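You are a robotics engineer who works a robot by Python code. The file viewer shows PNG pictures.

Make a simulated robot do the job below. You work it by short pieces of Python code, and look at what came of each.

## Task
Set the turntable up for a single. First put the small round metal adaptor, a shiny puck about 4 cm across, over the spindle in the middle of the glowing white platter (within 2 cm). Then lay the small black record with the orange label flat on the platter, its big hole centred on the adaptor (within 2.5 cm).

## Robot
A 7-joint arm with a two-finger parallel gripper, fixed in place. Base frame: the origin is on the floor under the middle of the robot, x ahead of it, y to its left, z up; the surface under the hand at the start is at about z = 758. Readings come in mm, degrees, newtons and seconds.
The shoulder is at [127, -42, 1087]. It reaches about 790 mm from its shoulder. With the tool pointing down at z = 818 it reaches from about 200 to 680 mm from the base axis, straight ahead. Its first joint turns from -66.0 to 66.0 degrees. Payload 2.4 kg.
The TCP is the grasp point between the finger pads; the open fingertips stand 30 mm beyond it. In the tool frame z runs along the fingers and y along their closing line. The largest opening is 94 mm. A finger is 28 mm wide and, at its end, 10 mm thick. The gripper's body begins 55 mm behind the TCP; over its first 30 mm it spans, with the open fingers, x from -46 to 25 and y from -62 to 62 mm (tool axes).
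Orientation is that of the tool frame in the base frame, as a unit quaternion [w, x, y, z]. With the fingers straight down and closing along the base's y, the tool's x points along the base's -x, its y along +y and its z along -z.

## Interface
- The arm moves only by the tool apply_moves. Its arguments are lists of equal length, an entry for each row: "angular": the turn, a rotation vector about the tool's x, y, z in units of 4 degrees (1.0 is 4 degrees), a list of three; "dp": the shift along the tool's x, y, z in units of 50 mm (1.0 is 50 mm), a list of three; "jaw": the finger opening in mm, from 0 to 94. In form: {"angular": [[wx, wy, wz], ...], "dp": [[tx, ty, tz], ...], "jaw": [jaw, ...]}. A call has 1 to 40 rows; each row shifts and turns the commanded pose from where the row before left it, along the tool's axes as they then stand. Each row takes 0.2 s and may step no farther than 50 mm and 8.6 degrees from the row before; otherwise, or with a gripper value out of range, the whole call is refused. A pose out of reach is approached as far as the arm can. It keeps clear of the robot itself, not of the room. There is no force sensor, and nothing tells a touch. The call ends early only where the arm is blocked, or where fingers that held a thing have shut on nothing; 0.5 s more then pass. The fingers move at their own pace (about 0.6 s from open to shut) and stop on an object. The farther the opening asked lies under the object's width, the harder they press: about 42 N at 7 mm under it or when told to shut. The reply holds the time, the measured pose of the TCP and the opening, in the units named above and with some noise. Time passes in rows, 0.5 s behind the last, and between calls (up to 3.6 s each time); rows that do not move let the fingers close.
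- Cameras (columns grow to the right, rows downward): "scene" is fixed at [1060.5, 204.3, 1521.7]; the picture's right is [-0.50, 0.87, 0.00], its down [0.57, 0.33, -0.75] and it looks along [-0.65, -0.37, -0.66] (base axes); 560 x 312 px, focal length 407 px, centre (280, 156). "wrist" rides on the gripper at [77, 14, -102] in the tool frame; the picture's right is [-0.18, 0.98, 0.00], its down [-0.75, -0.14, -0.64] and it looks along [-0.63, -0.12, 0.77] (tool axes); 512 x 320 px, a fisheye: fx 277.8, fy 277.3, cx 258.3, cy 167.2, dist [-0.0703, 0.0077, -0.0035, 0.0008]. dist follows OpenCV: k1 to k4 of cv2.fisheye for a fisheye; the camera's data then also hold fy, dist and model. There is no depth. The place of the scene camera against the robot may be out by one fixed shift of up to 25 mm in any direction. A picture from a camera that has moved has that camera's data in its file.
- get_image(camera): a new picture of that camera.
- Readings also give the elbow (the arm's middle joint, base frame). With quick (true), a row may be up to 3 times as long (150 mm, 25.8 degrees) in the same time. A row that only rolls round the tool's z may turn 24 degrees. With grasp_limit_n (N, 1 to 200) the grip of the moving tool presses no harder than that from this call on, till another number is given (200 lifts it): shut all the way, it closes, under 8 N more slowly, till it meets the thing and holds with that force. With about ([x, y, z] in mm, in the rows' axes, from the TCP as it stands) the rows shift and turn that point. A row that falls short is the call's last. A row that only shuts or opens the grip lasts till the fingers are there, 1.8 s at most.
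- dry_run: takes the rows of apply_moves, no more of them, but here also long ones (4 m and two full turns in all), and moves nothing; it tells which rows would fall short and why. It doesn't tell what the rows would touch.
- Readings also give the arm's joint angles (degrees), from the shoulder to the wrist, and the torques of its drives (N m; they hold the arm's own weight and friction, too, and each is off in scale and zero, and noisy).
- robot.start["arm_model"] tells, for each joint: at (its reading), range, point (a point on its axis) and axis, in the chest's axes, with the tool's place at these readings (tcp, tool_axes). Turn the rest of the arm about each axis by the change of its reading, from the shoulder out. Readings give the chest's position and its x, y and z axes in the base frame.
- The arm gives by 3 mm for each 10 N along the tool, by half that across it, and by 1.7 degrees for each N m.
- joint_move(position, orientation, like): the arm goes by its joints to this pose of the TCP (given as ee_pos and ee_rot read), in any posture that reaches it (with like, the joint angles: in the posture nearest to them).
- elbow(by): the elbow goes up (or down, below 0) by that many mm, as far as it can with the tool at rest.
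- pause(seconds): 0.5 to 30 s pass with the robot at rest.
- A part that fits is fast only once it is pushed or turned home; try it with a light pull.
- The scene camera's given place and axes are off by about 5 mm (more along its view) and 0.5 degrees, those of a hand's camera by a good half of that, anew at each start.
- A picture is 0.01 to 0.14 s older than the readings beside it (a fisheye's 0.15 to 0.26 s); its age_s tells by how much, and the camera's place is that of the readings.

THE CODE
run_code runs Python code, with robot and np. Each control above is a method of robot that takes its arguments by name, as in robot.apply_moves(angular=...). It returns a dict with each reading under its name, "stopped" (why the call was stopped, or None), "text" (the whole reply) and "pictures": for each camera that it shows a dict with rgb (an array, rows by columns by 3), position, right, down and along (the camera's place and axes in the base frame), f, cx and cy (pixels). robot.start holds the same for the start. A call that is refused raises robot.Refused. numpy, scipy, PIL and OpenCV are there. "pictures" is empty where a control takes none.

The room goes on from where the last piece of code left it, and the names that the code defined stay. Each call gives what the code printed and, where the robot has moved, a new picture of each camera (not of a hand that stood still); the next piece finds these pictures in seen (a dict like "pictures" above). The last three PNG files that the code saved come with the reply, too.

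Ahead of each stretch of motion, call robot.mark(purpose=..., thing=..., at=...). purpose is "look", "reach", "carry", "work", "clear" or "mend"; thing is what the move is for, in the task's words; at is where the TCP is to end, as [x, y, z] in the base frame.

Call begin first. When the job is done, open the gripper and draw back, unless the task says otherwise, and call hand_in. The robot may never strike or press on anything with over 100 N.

Request:
begin()

```text
The code runs in /workdir/runs/start0.
time: 0.0
ee_pos: [442.0, 87.1, 1130.6]
ee_rot: [0.0, 0.001, 1.0, 0.0]
width: 94.0
joint angles: [18.4, -40.7, 10.7, 100.5, 0.0, 68.8, 22.2]
joint torques: [0.0, 0.03, -6.08, -3.45, -0.04, 0.03, 0.02]
elbow: [199.9, -11.0, 1404.1]
chest position: [-0.7, -0.1, 1120.9]
chest axes: [[1.0, 0.0, 0.0], [0.0, 1.0, 0.0], [0.0, 0.0, 1.0]]
at 0 s; pictures: scene, wrist
```

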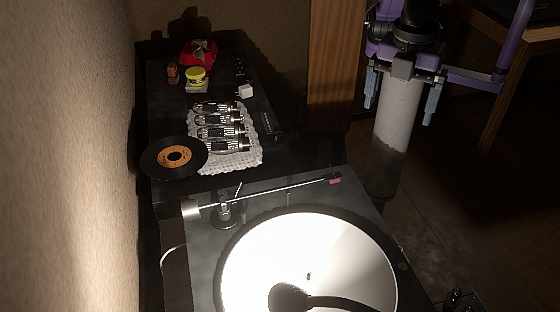

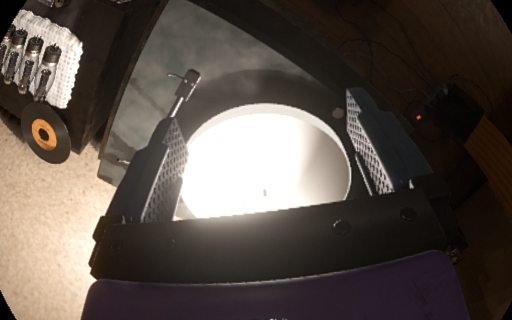

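```python
import cv2, json
from PIL import Image
s=robot.start
print({k:v for k,v in s.items() if k not in('pictures',)})
for c,p in s['pictures'].items():
    print(c,{k:v for k,v in p.items() if k!='rgb'})
def up(rgb,name,box=None,k=3,gamma=1.0):
    a=np.asarray(rgb)
    if box: a=a[box[1]:box[3],box[0]:box[2]]
    a=(255*(a/255.)**gamma).astype(np.uint8)
    Image.fromarray(cv2.resize(a,None,fx=k,fy=k,interpolation=cv2.INTER_CUBIC)).save(name)
up(s['pictures']['scene']['rgb'],'a.png',k=3,gamma=0.6)
up(s['pictures']['wrist']['rgb'],'b.png',k=3,gamma=0.6)
```

```text
{'stopped': None, 'text': 'time: 0.0\nee_pos: [442.0, 87.1, 1130.6]\nee_rot: [0.0, 0.001, 1.0, 0.0]\nwidth: 94.0\njoint angles: [18.4, -40.7, 10.7, 100.5, 0.0, 68.8, 22.2]\njoint torques: [0.0, 0.03, -6.08, -3.45, -0.04, 0.03, 0.02]\nelbow: [199.9, -11.0, 1404.1]\nchest position: [-0.7, -0.1, 1120.9]\nchest axes: [[1.0, 0.0, 0.0], [0.0, 1.0, 0.0], [0.0, 0.0, 1.0]]', 'time': 0.0, 'ee_pos': [442.0, 87.1, 1130.6], 'ee_rot': [0.0, 0.001, 1.0, 0.0], 'width': 94.0, 'joint angles': [18.4, -40.7, 10.7, 100.5, 0.0, 68.8, 22.2], 'joint torques': [0.0, 0.03, -6.08, -3.45, -0.04, 0.03, 0.02], 'elbow': [199.9, -11.0, 1404.1], 'chest position': [-0.7, -0.1, 1120.9], 'chest axes': [[1.0, 0.0, 0.0], [0.0, 1.0, 0.0], [0.0, 0.0, 1.0]], 'arm_model': {'at': [18.45, -40.69, 10.71, 100.47, -0.01, 68.83, 22.25], 'range': [[-64.0, 64.0], [-129.0, 129.0], [-84.0, 118.0], [2.0, 147.0], [-164.0, 164.0], [-115.0, 115.0], [-172.0, 172.0]], 'point': [[0.0, 0.0, -113.0], [127.1, -42.4, -33.0], [127.1, -42.4, 0.0], [201.3, -12.1, 281.2], [284.4, 21.9, 274.8], [442.1, 86.4, 208.8], [442.1, 86.4, 145.8]], 'axis': [[0.0, 0.0, -1.0], [0.0, 0.0, -1.0], [-0.3786, 0.9256, 0.0], [-0.3786, 0.9256, 0.0], [0.8631, 0.353, -0.3612], [-0.3786, 0.9256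, -0.0001], [-0.0001, -0.0001, -1.0]], 'slides': [False, False, False, False, False, False, False], 'tcp': [442.1, 86.4, 10.8], 'tool_axes': [[-1.0, 0.0, 0.0001], [0.0, 1.0, -0.0001], [-0.0001, -0.0001, -1.0]]}}
scene {'position': array([1060.5,  204.3, 1521.7]), 'right': array([-0.4985,  0.8669,  0.    ]), 'down': array([ 0.5717,  0.3287, -0.7518]), 'along': array([-0.6517, -0.3747, -0.6594]), 'f': 407.4, 'cx': 280.0, 'cy': 156.0, 'age_s': 0.132}
wrist {'position': array([ 364.2,  101.3, 1232.7]), 'right': array([ 1.828e-01,  9.831e-01, -5.000e-04]), 'down': array([ 0.7539, -0.1399,  0.6419]), 'along': array([ 0.631 , -0.1177, -0.7668]), 'f': 277.8, 'cx': 258.3, 'cy': 167.2, 'fy': 277.3, 'dist': array([-0.0703,  0.0077, -0.0035,  0.0008]), 'model': 'fisheye', 'age_s': 0.194}
at 0 s; pictures: a.png, b.png
```

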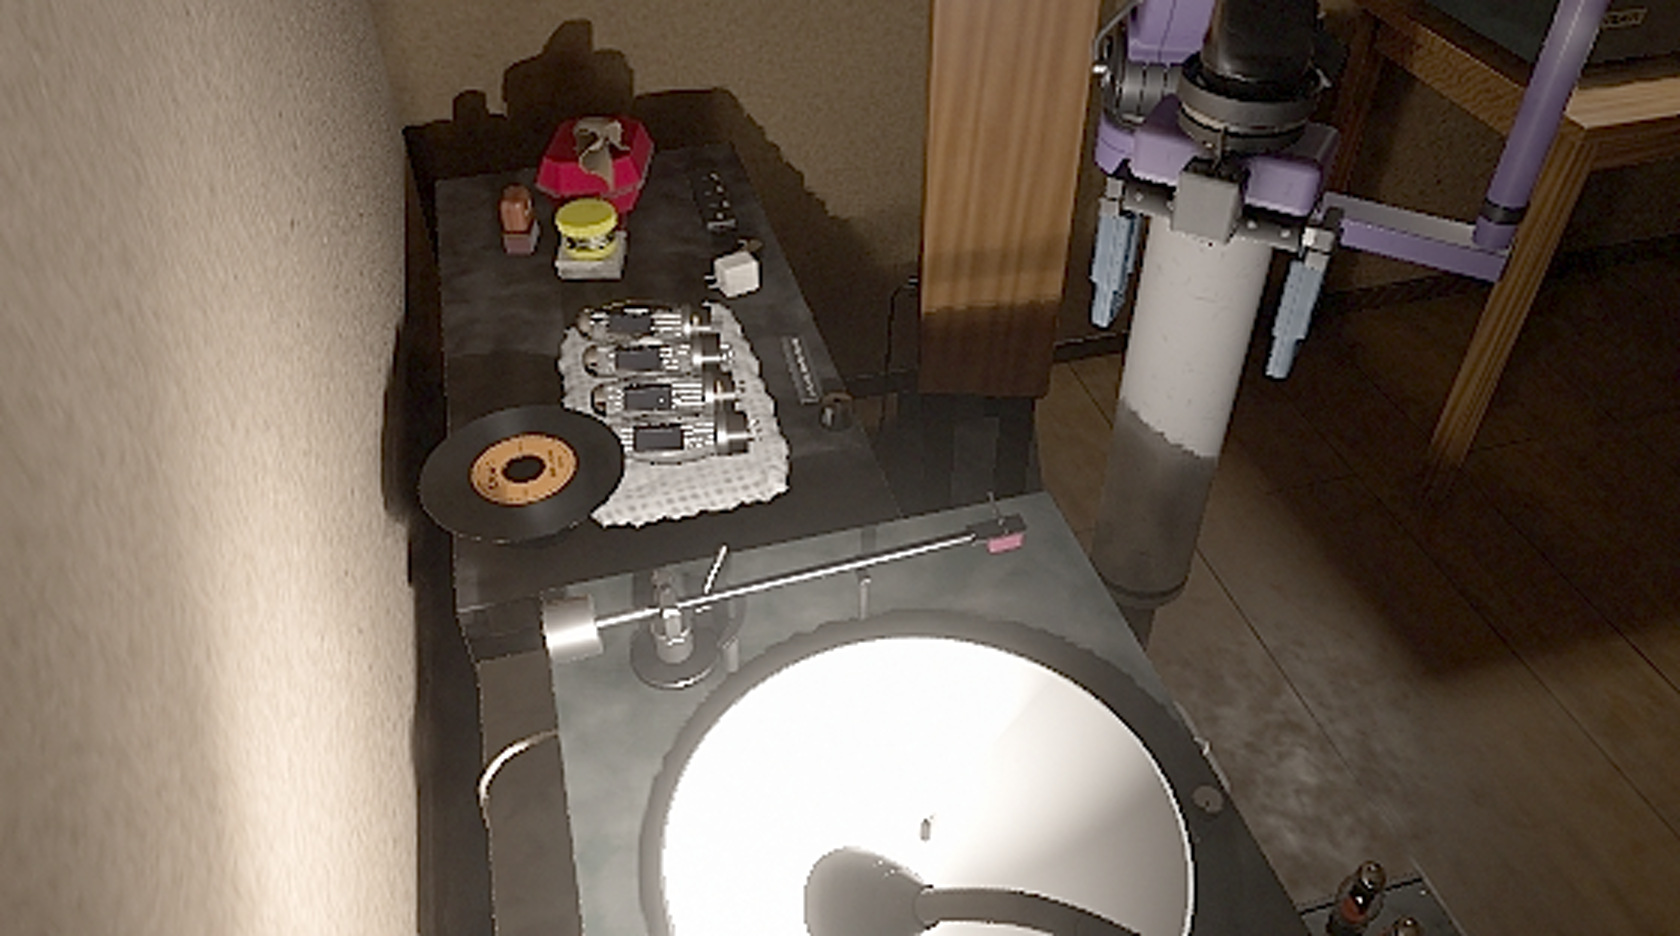

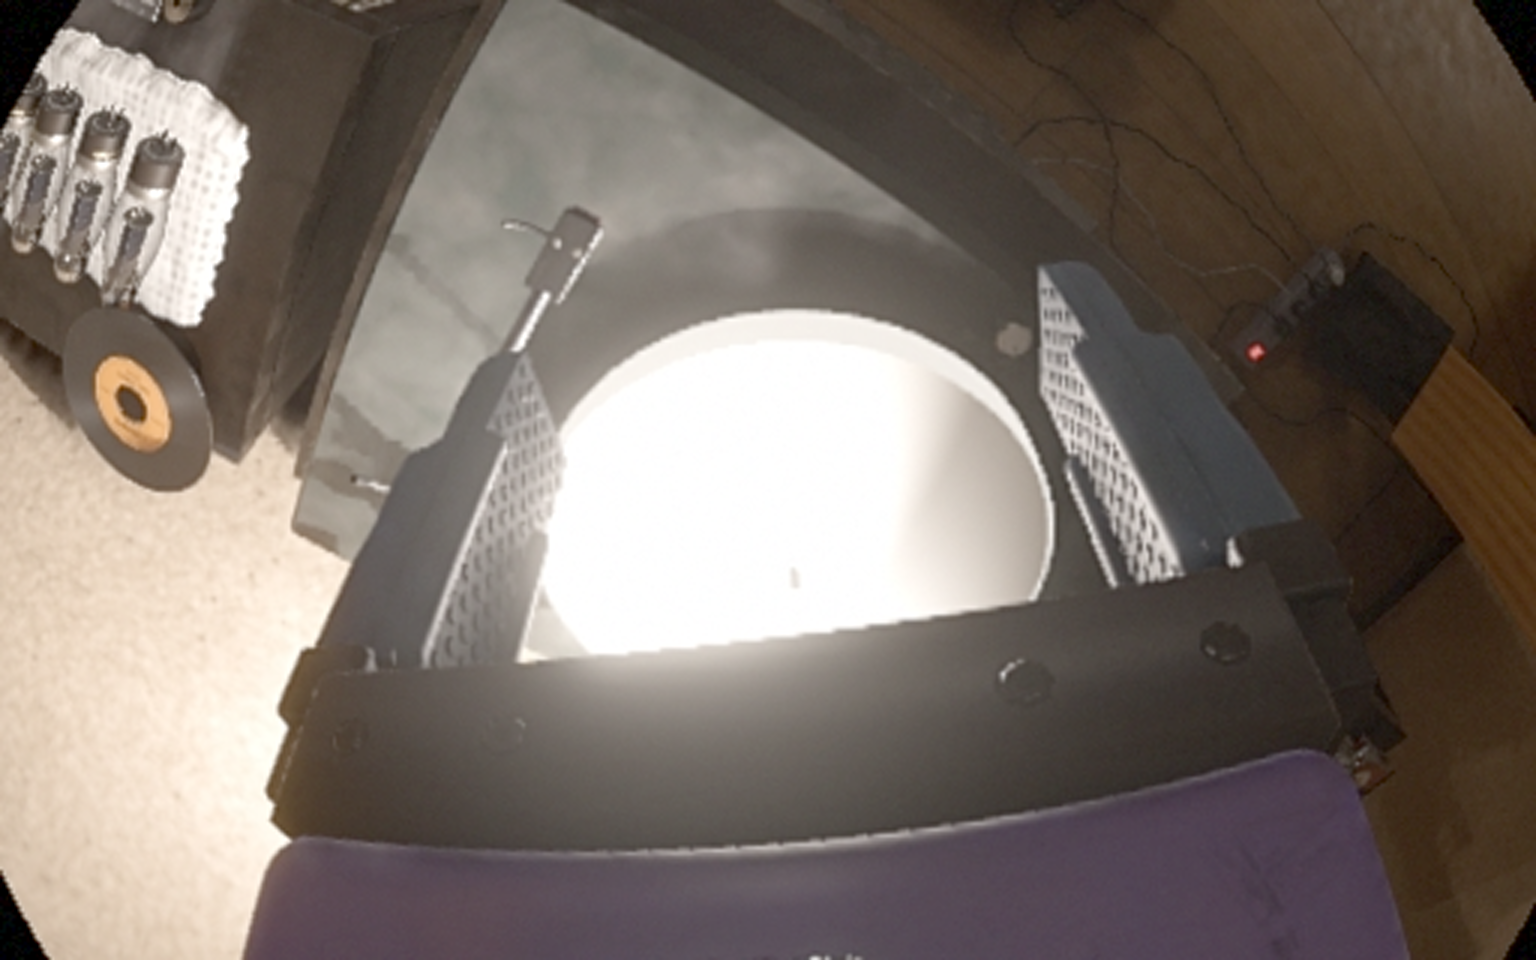

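```python
from scipy.spatial.transform import Rotation as Rot
def ray(p,u,v):
    if p.get('model')=='fisheye':
        K=np.array([[p['f'],0,p['cx']],[0,p['fy'],p['cy']],[0,0,1]])
        x=(u-p['cx'])/p['f']; y=(v-p['cy'])/p['fy']; td=np.hypot(x,y); t=td; k=p['dist']
        for i in range(30): t=td/(1+k[0]*t**2+k[1]*t**4+k[2]*t**6+k[3]*t**8)
        d=np.array([np.sin(t)*x/max(td,1e-9),np.sin(t)*y/max(td,1e-9),np.cos(t)])
    else:
        d=np.array([(u-p['cx'])/p['f'],(v-p['cy'])/p['f'],1])
    d=d[0]*p['right']+d[1]*p['down']+d[2]*p['along']
    return np.array(p['position'],float),d/np.linalg.norm(d)
def proj(p,X):
    X=np.atleast_2d(X)-p['position']
    x,y,z=X@p['right'],X@p['down'],X@p['along']
    if p.get('model')=='fisheye':
        r=np.hypot(x,y); t=np.arctan2(r,z); k=p['dist']
        td=t*(1+k[0]*t**2+k[1]*t**4+k[2]*t**6+k[3]*t**8)
        return np.c_[p['cx']+p['f']*td*x/r,p['cy']+p['fy']*td*y/r]
    return np.c_[p['cx']+p['f']*x/z,p['cy']+p['f']*y/z]
def atz(p,u,v,z):
    o,d=ray(p,u,v); return o+d*(z-o[2])/d[2]
def tri(*obs):
    A=np.zeros((3,3));b=np.zeros(3);R=[ray(*o) for o in obs]
    for o,d in R:
        M=np.eye(3)-np.outer(d,d);A+=M;b+=M@o
    X=np.linalg.solve(A,b)
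    return X.round(1),[round(np.linalg.norm(np.cross(X-o,d)),1) for o,d in R]
def avg(cam,n=8):
    ps=[robot.get_image(camera=cam)['pictures'][cam] for i in range(n)]
    p=dict(ps[-1]); p['rgb']=np.mean([q['rgb'] for q in ps],0); return p
S0=avg('scene');W0=avg('wrist')
up(S0['rgb'],'a.png',box=(130,90,310,210),k=8,gamma=0.5)
up(W0['rgb'],'b.png',box=(0,0,140,180),k=6,gamma=0.6)
print('spindle',tri((S0,308.5,279),(W0,264.5,195.5)))
print('record',tri((S0,174,155.5),(W0,43.3,133.5)))
print('adapt',tri((S0,278,136),(W0,59,2)))
print('button',tri((S0,402.3,266),(W0,337.5,113)))
print('headshell',tri((S0,340,173),(W0,195,72)))
```

```text
spindle (array([700.5,  51.6, 901.2]), [np.float64(2.3), np.float64(2.3)])
record (array([ 509.5, -428.6,  826.5]), [np.float64(1.0), np.float64(1.0)])
adapt (array([ 258.5, -264.3,  785.6]), [np.float64(1.2), np.float64(1.2)])
button (array([575.4, 184.1, 874.8]), [np.float64(0.9), np.float64(0.9)])
headshell (array([458. ,   5.8, 927.7]), [np.float64(2.1), np.float64(2.1)])
at 0 s; pictures: a.png, b.png
```

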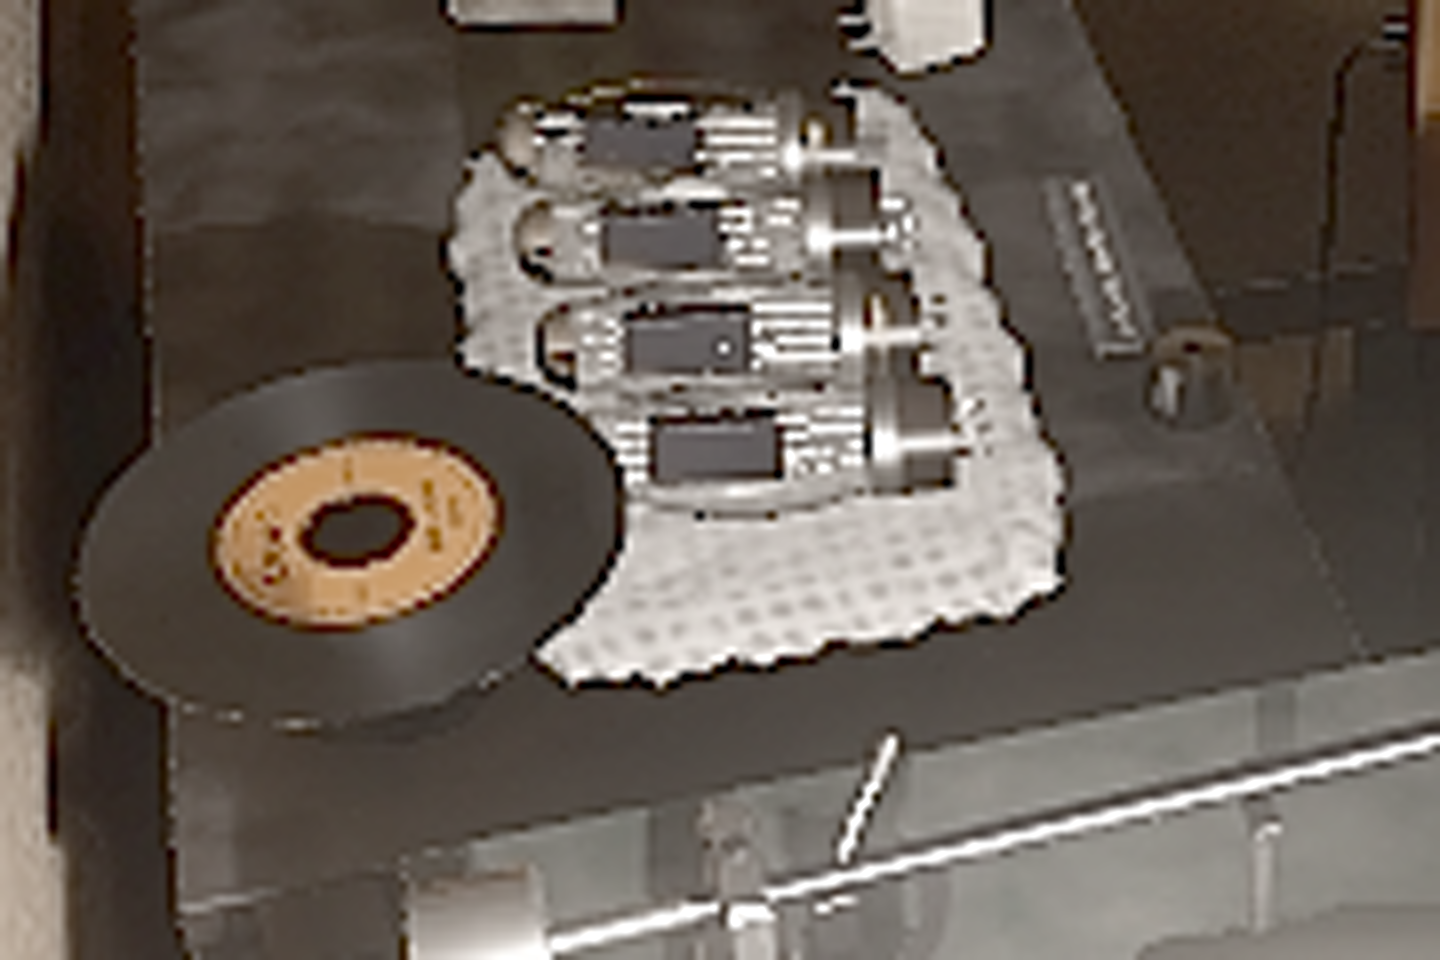

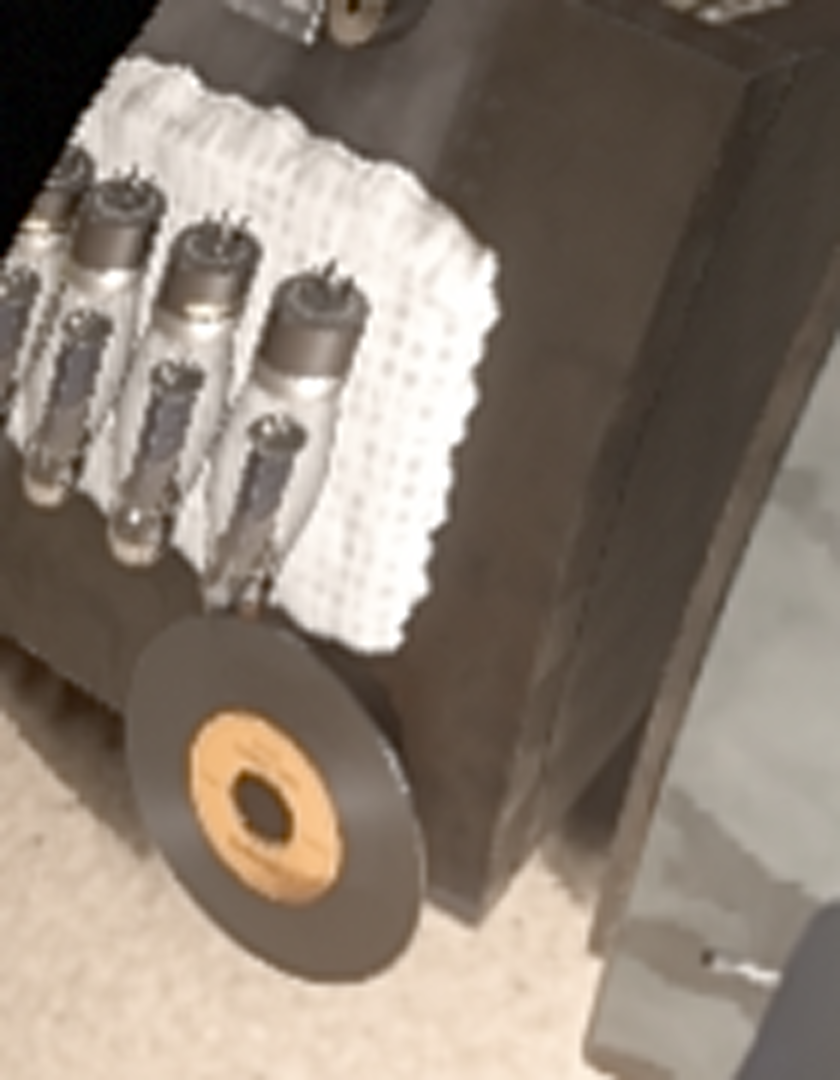

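```python
def topview(p,z,x0,x1,y0,y1,res=1.0,gamma=0.6):
    xs=np.arange(x1,x0,-res); ys=np.arange(y1,y0,-res)
    X,Y=np.meshgrid(xs,ys,indexing='ij')
    P=np.c_[X.ravel(),Y.ravel(),np.full(X.size,z)]
    uv=proj(p,P).astype(np.float32).reshape(X.shape+(2,))
    a=cv2.remap(np.asarray(p['rgb'],np.float32),uv[...,0],uv[...,1],cv2.INTER_CUBIC)
    a=np.ascontiguousarray((255*(np.clip(a,0,255)/255)**gamma).astype(np.uint8))
    st=100 if x1-x0>400 else (50 if x1-x0>160 else 20)
    for x in np.arange(np.ceil(x0/st)*st,x1,st):
        r=int((x1-x)/res); a[r,::4]=(0,255,0); cv2.putText(a,'x%d'%x,(2,r-2),0,0.45,(0,255,255))
    for y in np.arange(np.ceil(y0/st)*st+ (st if y0%st==0 else 0),y1,st):
        c=int((y1-y)/res); a[::4,c]=(0,255,0); cv2.putText(a,'y%d'%y,(c+2,12),0,0.45,(0,255,255))
    return a
Image.fromarray(topview(S0,758,51,900,-1000,100)).save('a.png')
Image.fromarray(np.hstack([topview(S0,900,351,1000,-300,350),topview(W0,900,351,1000,-300,350)])).save('b.png')
up(S0['rgb'],'c.png',box=(200,190,500,312),k=5,gamma=0.7)
for uv in [(139.5,163),(207.5,153),(181,134.5),(166,181)]: print(atz(S0,*uv,826))
for uv in [(156,158),(192.5,153)]: print(atz(S0,*uv,826))
for uv in [(167,157),(181.5,155)]: print(atz(S0,*uv,826))
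```

```text
[ 574.19599695 -486.95296522  826.        ]
[ 457.01114259 -361.09205537  826.        ]
[ 431.02382873 -472.29623538  826.        ]
[ 590.0245034 -384.485461   826.       ]
[ 538.88515798 -463.96742823  826.        ]
[ 476.53969395 -395.05253917  826.        ]
[ 521.79198662 -442.05490071  826.        ]
[ 497.02729311 -414.74580911  826.        ]
at 0 s; pictures: a.png, b.png, c.png
```

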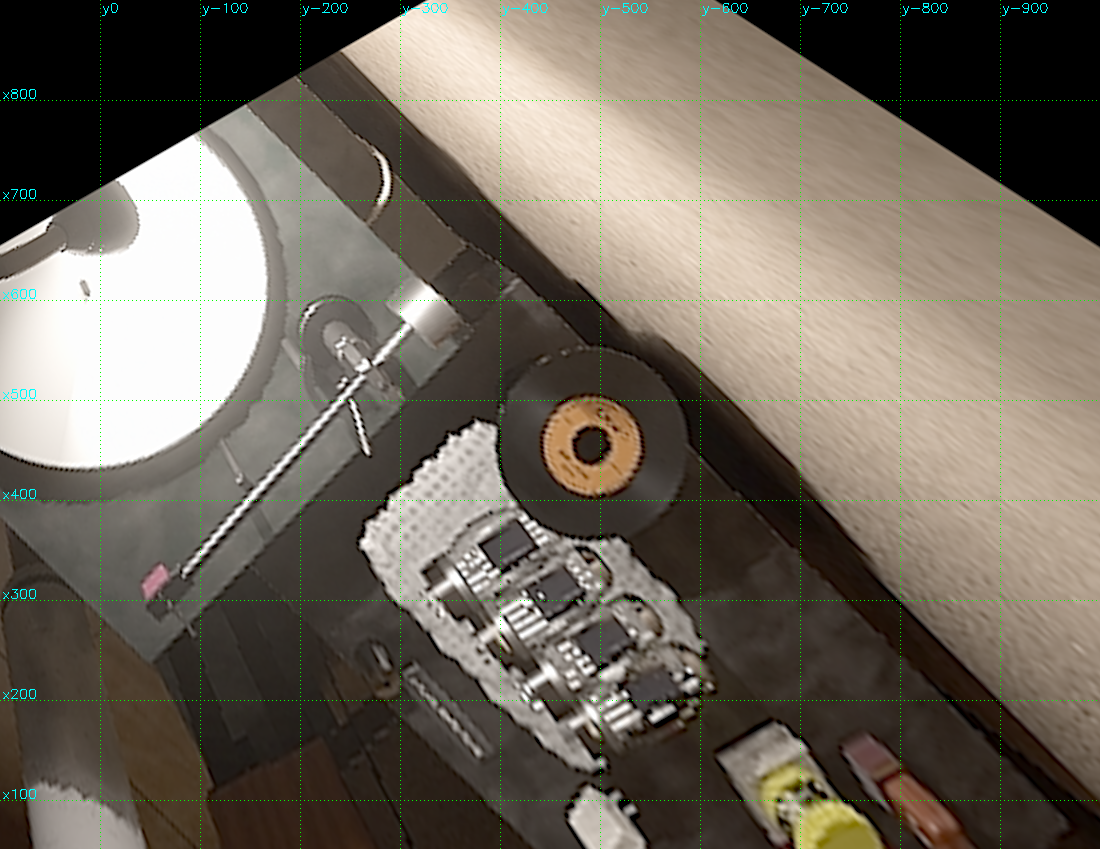

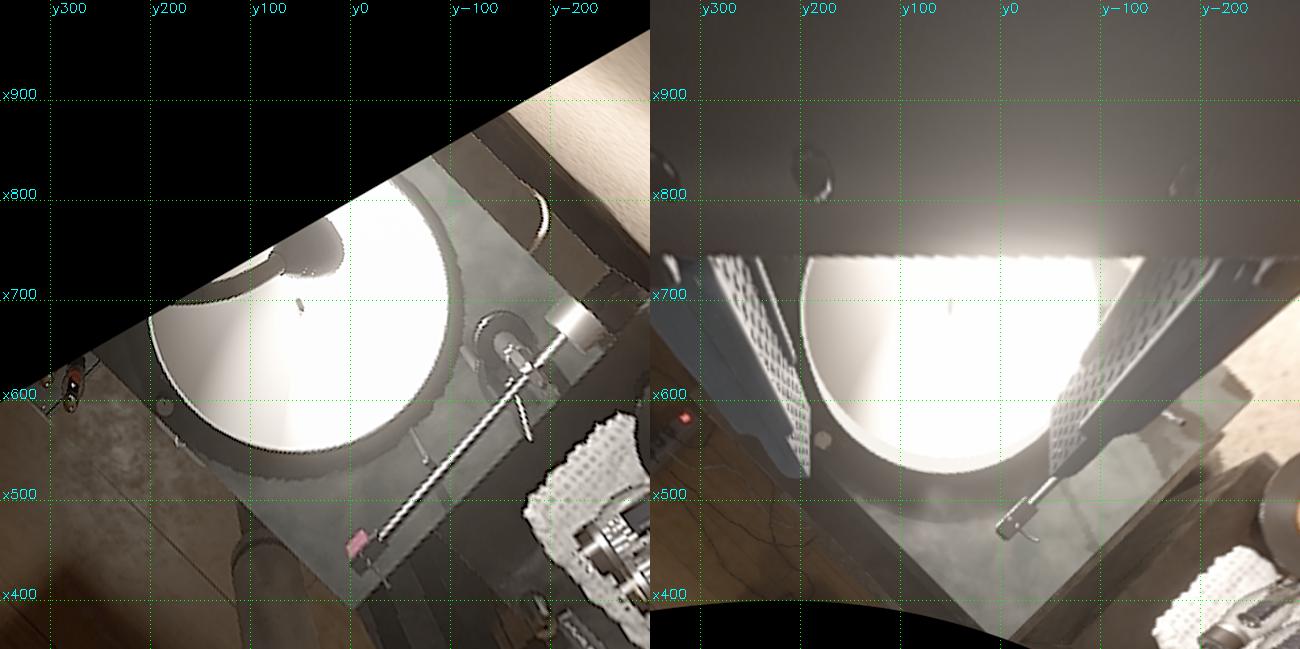

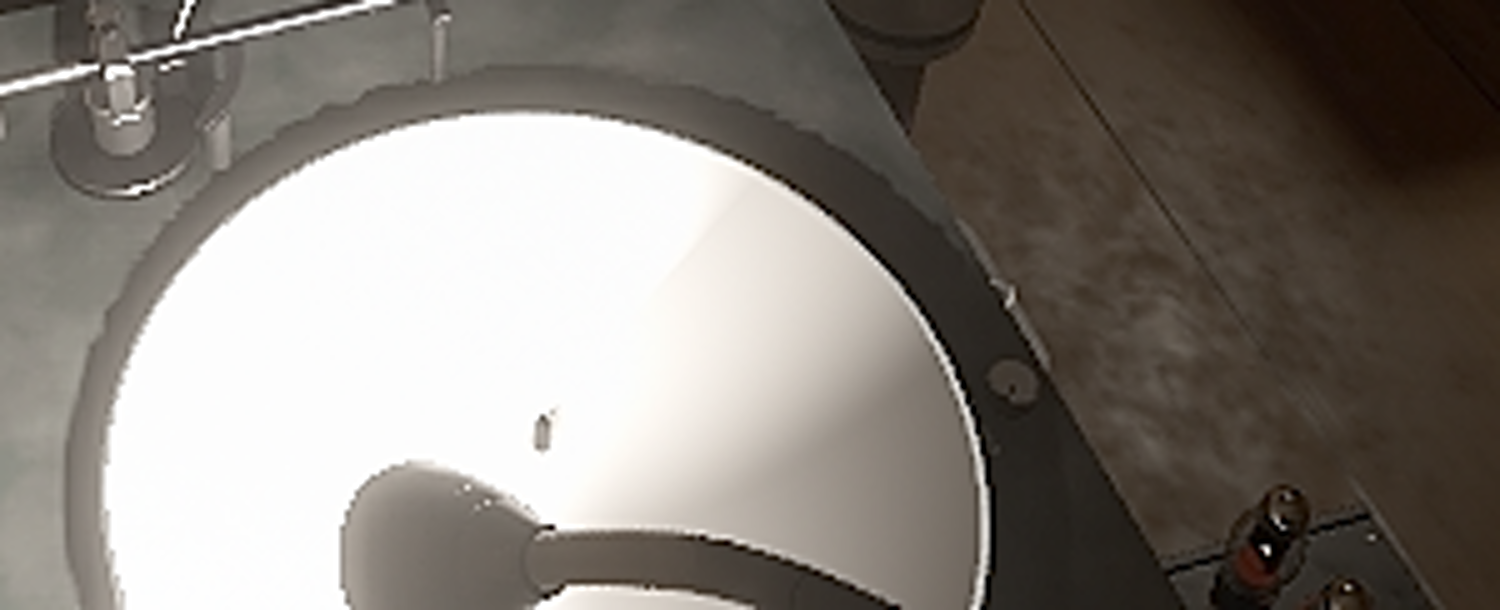

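```python
def Rq(q): return Rot.from_quat([q[1],q[2],q[3],q[0]])
Rdown=Rot.from_matrix(np.diag([-1.,1,-1]))
def ori(yaw,tilt=0,roll=0):
    return Rot.from_euler('z',yaw,degrees=True)*Rot.from_euler('y',-tilt,degrees=True)*Rot.from_euler('z',roll,degrees=True)*Rdown
cmd={'p':np.array(s['ee_pos']),'R':Rq(s['ee_rot']),'j':94.0}
def rows(poses,c=None):
    c=c or cmd; p,R=c['p'],c['R']; A=[];D=[];J=[]
    for q,Q,j in poses:
        D.append((R.inv().apply(q-p)/50).tolist()); A.append((np.degrees((R.inv()*Q).as_rotvec())/4).tolist()); J.append(float(j)); p,R=q,Q
    return dict(angular=A,dp=D,jaw=J)
def path(p1,R1=None,j1=None,ctrl=(),v=40,w=7,c=None,n=None,rspan=(0,1)):
    from math import comb
    c=c or cmd; R1=c['R'] if R1 is None else R1; j1=c['j'] if j1 is None else j1
    P=np.array([c['p'],*ctrl,p1],float); m=len(P)-1
    t=np.linspace(0,1,400); B=sum(comb(m,i)*((1-t)**(m-i)*t**i)[:,None]*P[i] for i in range(m+1))
    L=np.r_[0,np.cumsum(np.linalg.norm(np.diff(B,axis=0),axis=1))]+t*1e-6
    rv=(R1*c['R'].inv()).as_rotvec()
    n=n or max(2,int(np.ceil(1.5*max(L[-1]/v,np.degrees(np.linalg.norm(rv))/w/(rspan[1]-rspan[0])))))
    out=[]
    for i in range(1,n+1):
        u=i/n; u=3*u*u-2*u**3
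        q=np.array([np.interp(u*L[-1],L,B[:,k]) for k in range(3)])
        ur=np.clip((u-rspan[0])/(rspan[1]-rspan[0]),0,1)
        out.append((q,Rot.from_rotvec(rv*ur)*c['R'],j1))
    return out
def end(ps): return dict(p=ps[-1][0],R=ps[-1][1],j=ps[-1][2])
def go(ps,**kw):
    global last
    r=robot.apply_moves(**rows(ps),**kw); cmd.update(end(ps)); last=r
    print(r['text']); print('stopped',r['stopped'],'err',(np.array(r['ee_pos'])-cmd['p']).round(1),np.degrees((Rq(r['ee_rot'])*cmd['R'].inv()).as_rotvec()).round(2))
    return r
def dry(ps):
    r=robot.dry_run(**rows(ps)); print(r['text'])
for tilt in (8,12,16,20):
    Ra=ori(-45,tilt); Rs=ori(4,tilt)
    za=Ra.apply([0,0,1]); zs=Rs.apply([0,0,1])
    ga=np.array([258,-264,767])-30*za; gs=np.array([700,52,909])-30*zs
    print('tilt',tilt)
    dry([(ga-100*za,Ra,60),(ga,Ra,60),(ga+[0,0,230],Ra,60),(gs+[0,0,60],Rs,60),(gs,Rs,60)])
```

```text
tilt 8
every row is in reach
tilt 12
every row is in reach
tilt 16
every row is in reach
tilt 20
would fall short: row 1 (row 1: joint 1, 2 at its end (1 is at the shoulder); short by 20.0 mm and 2.0 degrees; another posture of the arm reaches the last pose)
at 0 s; pictures: scene, wrist
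```

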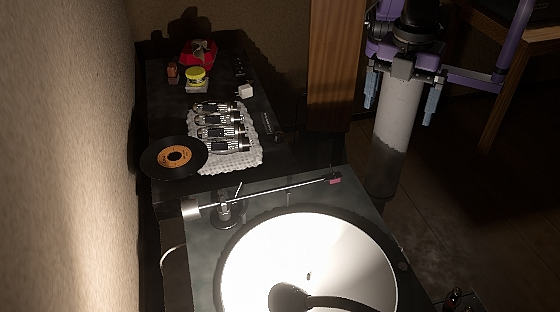

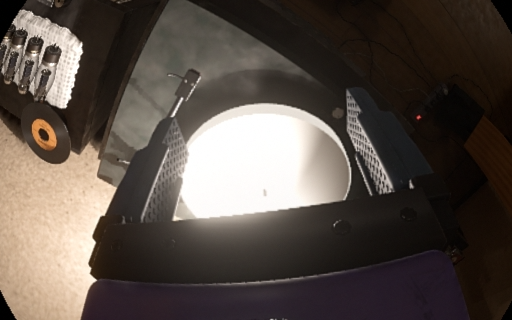

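```python
Ra=ori(-45,12); za=Ra.apply([0,0,1])
ga=np.array([258,-264,767])-30*za
pre=ga+[0,0,85]
ps=path(pre,Ra,66,ctrl=[[270,-220,1090]],v=45)
print(len(ps)); dry(ps)
robot.mark(purpose='reach',thing='adaptor',at=ga.tolist())
go(ps)
W1=avg('wrist');S1=avg('scene')
up(W1['rgb'],'a.png',k=3,gamma=0.6); up(S1['rgb'],'b.png',k=3,gamma=0.6)
```

```text
17
every row is in reach
time: 6.4
ee_pos: [255.2, -261.7, 881.0]
ee_rot: [0.096, 0.38, 0.919, -0.043]
width: 66.1
joint angles: [-27.4, 97.3, 40.4, 122.9, 39.6, 7.5, -63.9]
joint torques: [0.33, -0.33, -7.8, -1.41, -0.14, -0.14, 0.05]
elbow: [188.8, -130.2, 1326.1]
joints allow a turn about the tool's z of: [350.0, -140.0]
chest position: [-0.7, -0.1, 1120.9]
chest axes: [[1.0, 0.0, 0.0], [0.0, 1.0, 0.0], [0.0, 0.0, 1.0]]
stopped None err [ 1.6 -2.1 -0.3] [-0.3   0.2   0.03]
at 6 s; pictures: scene, wrist, a.png, b.png
```

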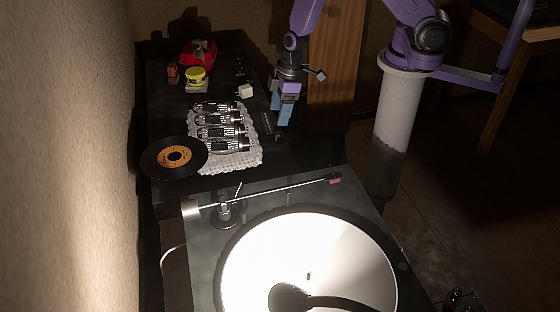

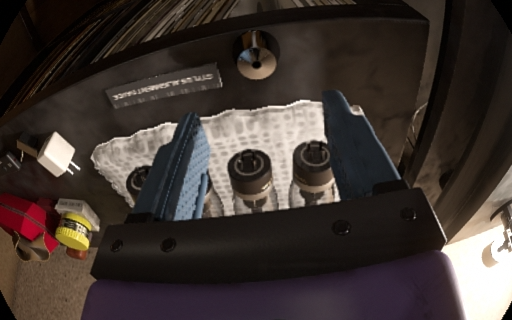

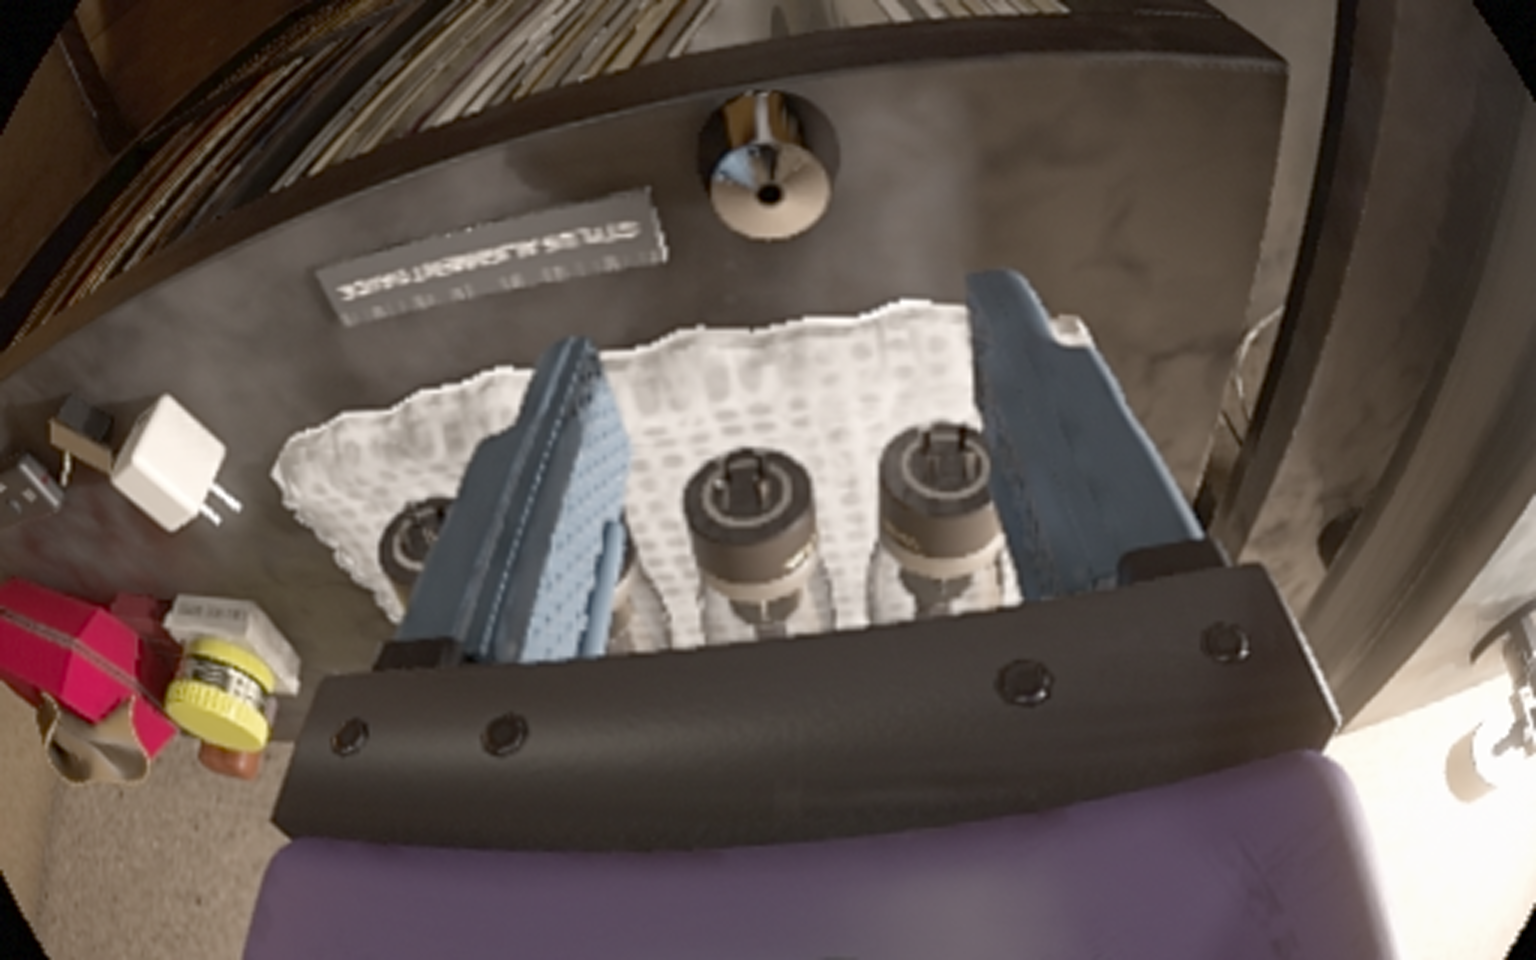

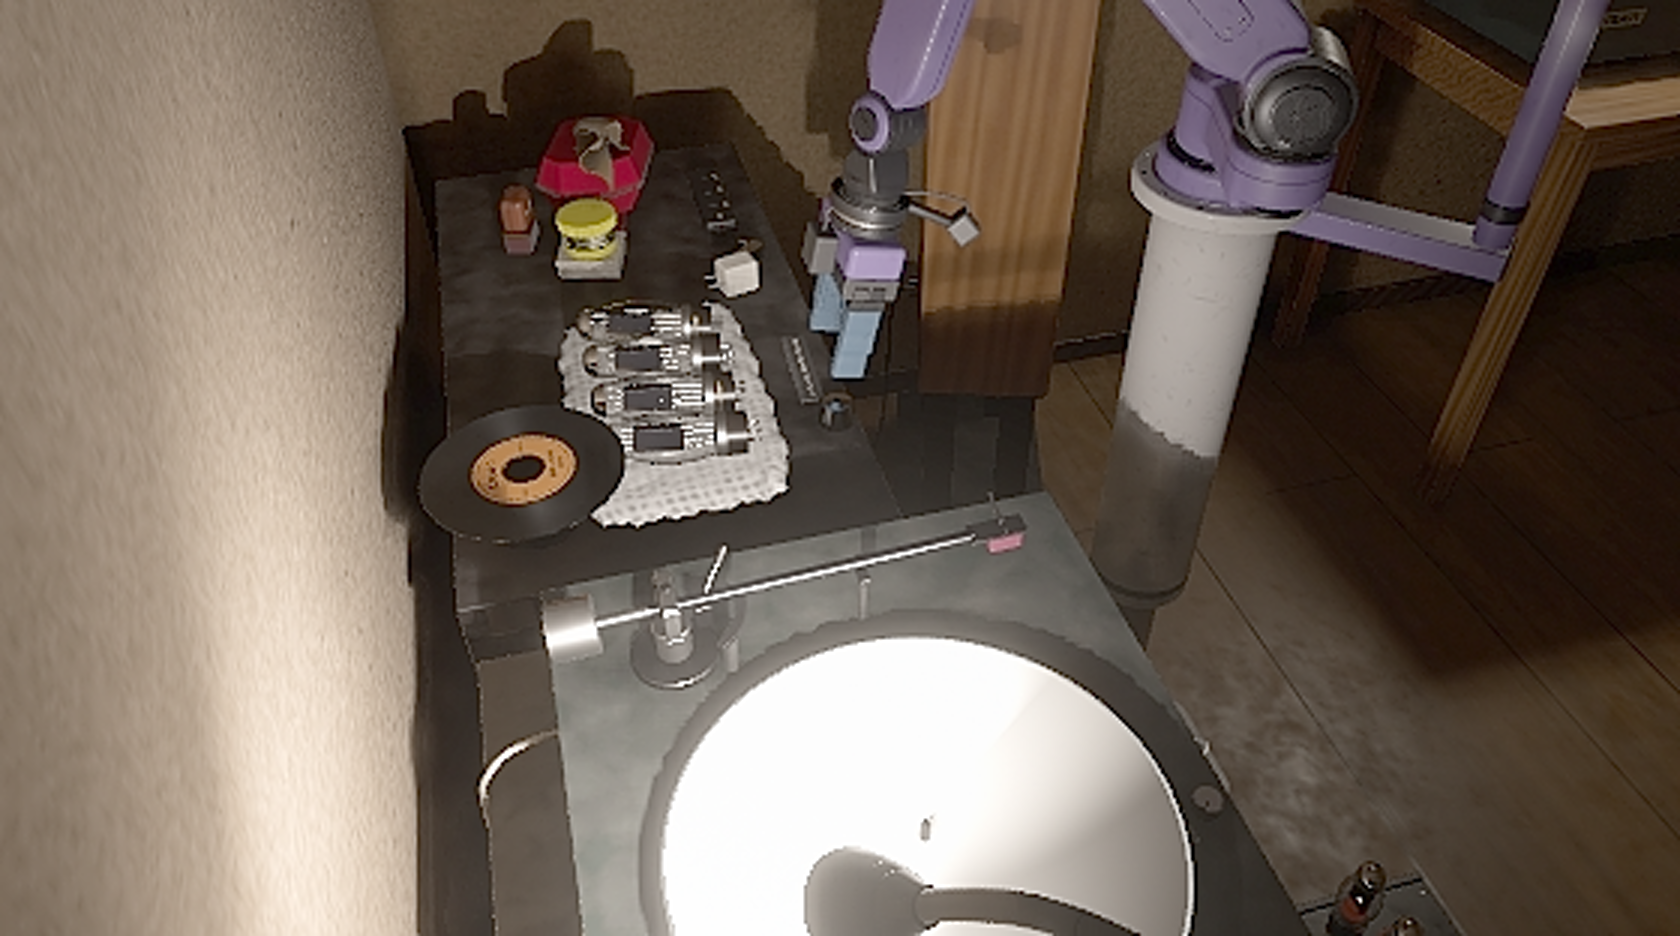

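```python
up(W1['rgb'],'a.png',box=(216,15,296,95),k=12,gamma=0.55)
up(S1['rgb'],'b.png',box=(255,95,305,150),k=16,gamma=0.45)
up(W0['rgb'],'c.png',box=(35,0,85,25),k=20,gamma=0.55)
print({k:v for k,v in W1.items() if k!='rgb'})
for i in range(4):
    r=robot.get_image(camera='wrist'); print({k:v for k,v in r.items() if k not in('pictures','text')}, r['pictures']['wrist']['position'],r['pictures']['wrist']['along'])
```

```text
{'position': array([ 196.8, -181.5,  965.1]), 'right': array([0.8221, 0.5684, 0.0333]), 'down': array([ 0.3301, -0.5234,  0.7856]), 'along': array([ 0.4639, -0.6349, -0.6178]), 'f': 277.8, 'cx': 258.3, 'cy': 167.2, 'fy': 277.3, 'dist': array([-0.0703,  0.0077, -0.0035,  0.0008]), 'model': 'fisheye', 'age_s': 0.208}
{'stopped': None, 'taken': ''} [ 196.8 -181.5  965.1] [ 0.4639 -0.6349 -0.6178]
{'stopped': None, 'taken': ''} [ 196.8 -181.5  965.1] [ 0.4639 -0.6349 -0.6178]
{'stopped': None, 'taken': ''} [ 196.8 -181.5  965.1] [ 0.4639 -0.6349 -0.6178]
{'stopped': None, 'taken': ''} [ 196.8 -181.5  965.1] [ 0.4639 -0.6349 -0.6178]
at 6 s; pictures: a.png, b.png, c.png
```

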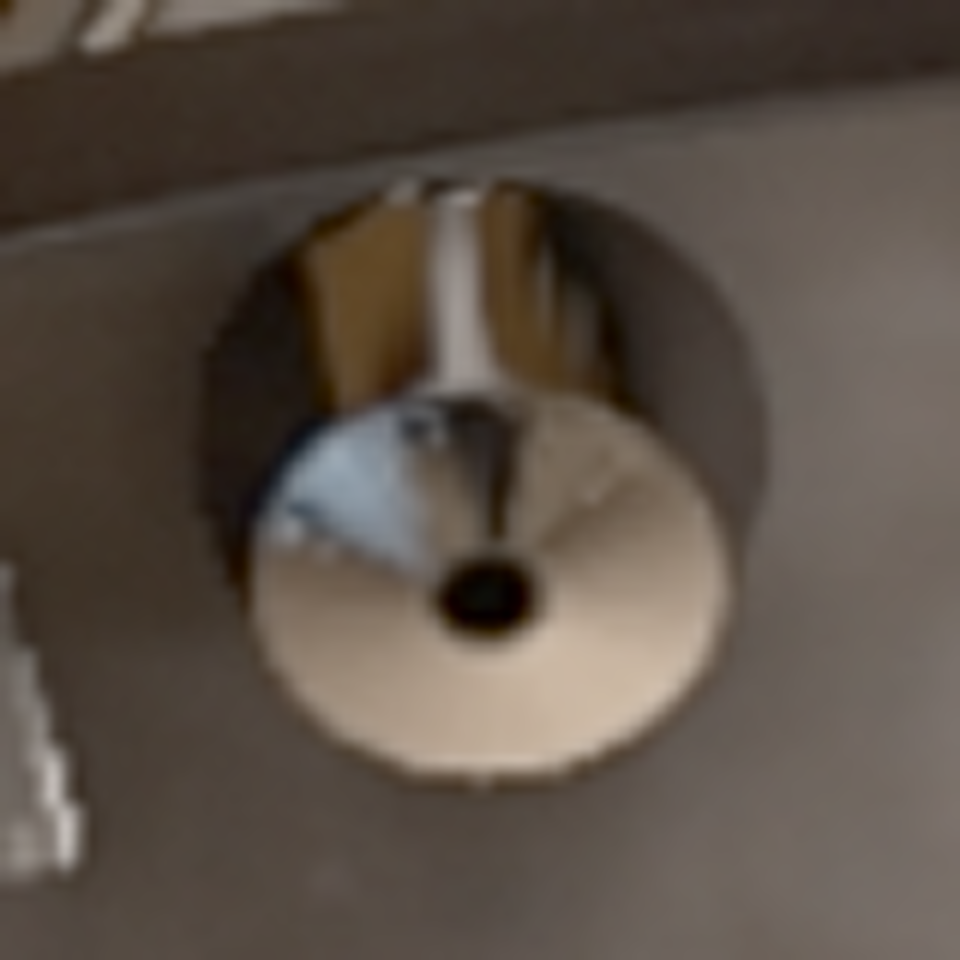

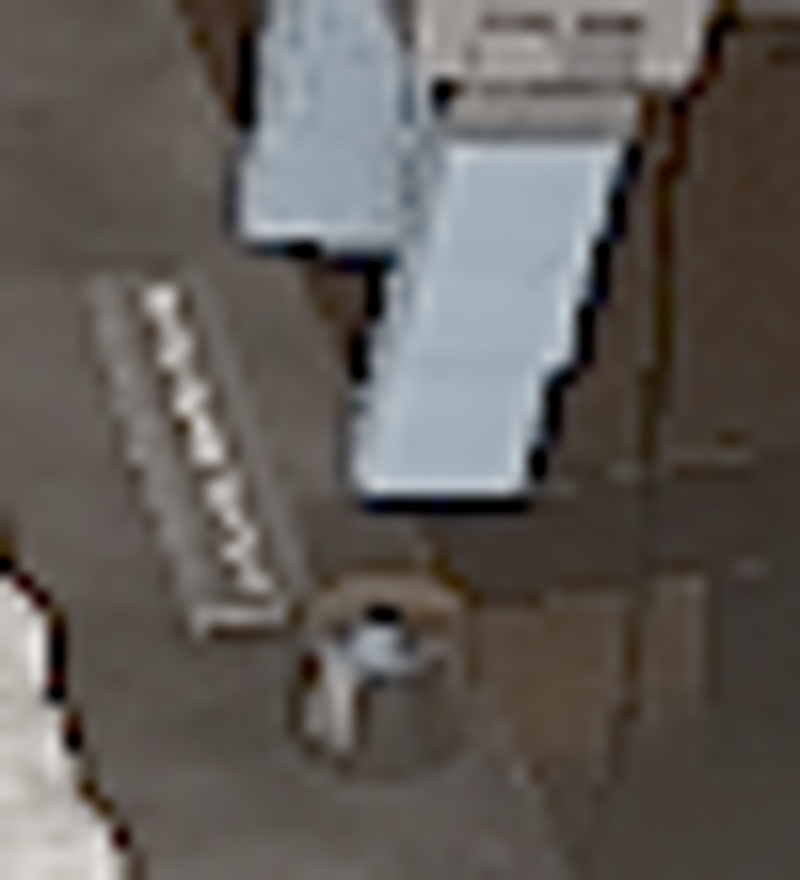

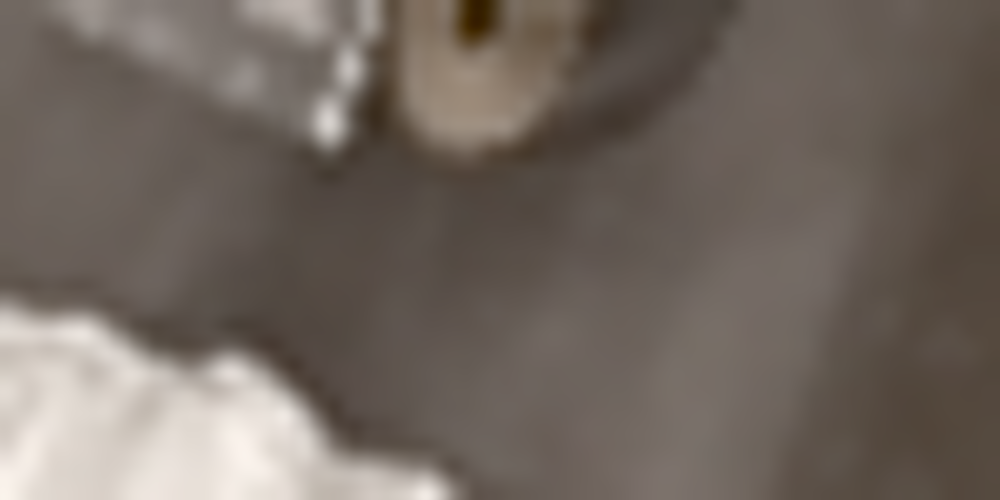

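```python
def px(box,k,x,y): return (box[0]+(x+.5)/k-.5, box[1]+(y+.5)/k-.5)
from scipy.optimize import least_squares
def circ(p,uvs,z):
    P=np.array([atz(p,*uv,z)[:2] for uv in uvs])
    r=least_squares(lambda c:np.linalg.norm(P-c[:2],axis=1)-c[2],[*P.mean(0),20]); return r.x.round(2),np.abs(r.fun).max().round(2)
b=(216,15)
h1=px(b,12,487,597); hs=px((255,95),16,383,613); h0=px((35,0),20,477,12)
print(tri((W1,*h1),(S1,*hs)),tri((W1,*h1),(W0,*h0)),tri((W0,*h0),(S1,*hs)))
top=[px(b,12,*q) for q in [(250,590),(732,590),(487,780),(487,390),(320,722),(660,722),(310,445),(660,440)]]
base=[px(b,12,*q) for q in [(198,420),(770,420),(480,175),(260,265),(690,258),(350,203),(600,197)]]
for z in (778,782,786): print(z,circ(W1,top,z),atz(W1,*h1,z))
for z in (755,758,762): print(z,circ(W1,base,z))
for uv in [(650/3,187/3),(667/3,260/3)]: print(atz(W1,*uv,760))
print('gauge corner',tri((W1,666/3,259/3),(S1,*px((255,95),16,200,625)),(W0,*px((35,0),20,328,130))))
print('cab corner',tri((W1,1286/3,70/3),(W0,*px((0,0),6,745,78))))
# fingertips
def toolpts(r,pts): return np.array(r['ee_pos'])+Rq(r['ee_rot']).apply(pts)
tips=toolpts(last,[[14,33,30],[-14,33,30],[14,-33,30],[-14,-33,30],[14,43,30],[-14,43,30]])
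print(proj(W1,tips)*3+1); print((proj(S1,tips)-[255,95]+.5)*16)
```

```text
(array([ 257. , -262. ,  795.2]), [np.float64(0.9), np.float64(0.9)]) (array([ 256. , -259.7,  795.3]), [np.float64(1.3), np.float64(1.3)]) (array([ 254.1, -263.4,  791.6]), [np.float64(1.7), np.float64(1.7)])
778 (array([ 262.65, -268.36,   15.4 ]), np.float64(0.46)) [ 262.83959203 -269.03349205  778.        ]
782 (array([ 261.25, -266.5 ,   15.07]), np.float64(0.45)) [ 261.42773543 -267.16211862  782.        ]
786 (array([ 259.84, -264.65,   14.74]), np.float64(0.44)) [ 260.01587884 -265.29074519  786.        ]
755 (array([ 262.29, -267.84,   19.94]), np.float64(0.4))
758 (array([ 261.36, -266.61,   19.65]), np.float64(0.4))
762 (array([ 260.11, -264.96,   19.27]), np.float64(0.39))
[ 239.84970482 -293.39419758  760.        ]
[ 257.08865749 -313.36606595  760.        ]
gauge corner (array([ 251.8, -304.1,  772.5]), [np.float64(1.3), np.float64(1.0), np.float64(2.2)])
cab corner (array([ 352.2, -140.8,  768.8]), [np.float64(2.3), np.float64(2.3)])
[[ 942.92010018  280.24402891]
 [ 954.2326799   409.15453151]
 [ 583.94241057  340.65735548]
 [ 625.8897894   458.98724513]
 [ 997.14504566  273.77258394]
 [1003.6019775   402.419652  ]]
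[[484.70017207 473.00838537]
 [330.41307414 470.71879875]
 [385.46473302 257.80290465]
 [236.72339272 253.88814835]
 [500.47625416 507.2209546 ]
 [345.31337397 505.20329751]]
at 6 s; pictures: none, as the robot has not moved
```

```python
def ov(p,box,k,pts=(),lines=(),gamma=0.6):
    a=np.clip(np.asarray(p['rgb'],float),0,255)[box[1]:box[3],box[0]:box[2]]
    a=cv2.resize((255*(a/255.)**gamma).astype(np.uint8),None,fx=k,fy=k,interpolation=cv2.INTER_CUBIC)
    f=lambda X:((proj(p,X)-box[:2]+.5)*k-.5).round().astype(np.int32)
    if len(pts):
        for q in f(np.array(pts)): cv2.circle(a,tuple(map(int,q)),3,(255,0,0),-1)
    for L in lines: cv2.polylines(a,[f(np.array(L))],False,(0,255,0),1)
    return a
def fing(r,w):
    return [toolpts(r,[[14,sg*w/2,-10],[14,sg*w/2,30],[-14,sg*w/2,30],[-14,sg*w/2,-10]]) for sg in(1,-1)]+[toolpts(r,[[14,sg*w/2,30],[14,sg*(w/2+10),30]]) for sg in(1,-1)]
r1=last
Image.fromarray(ov(W0,(140,75,390,225),6,lines=fing(s,94))).save('a.png')
Image.fromarray(ov(W1,(140,75,390,225),6,lines=fing(r1,66.1))).save('b.png')
Image.fromarray(ov(S0,(350,40,460,140),10,lines=fing(s,94))).save('c.png')
```

```text
at 6 s; pictures: a.png, b.png, c.png
```

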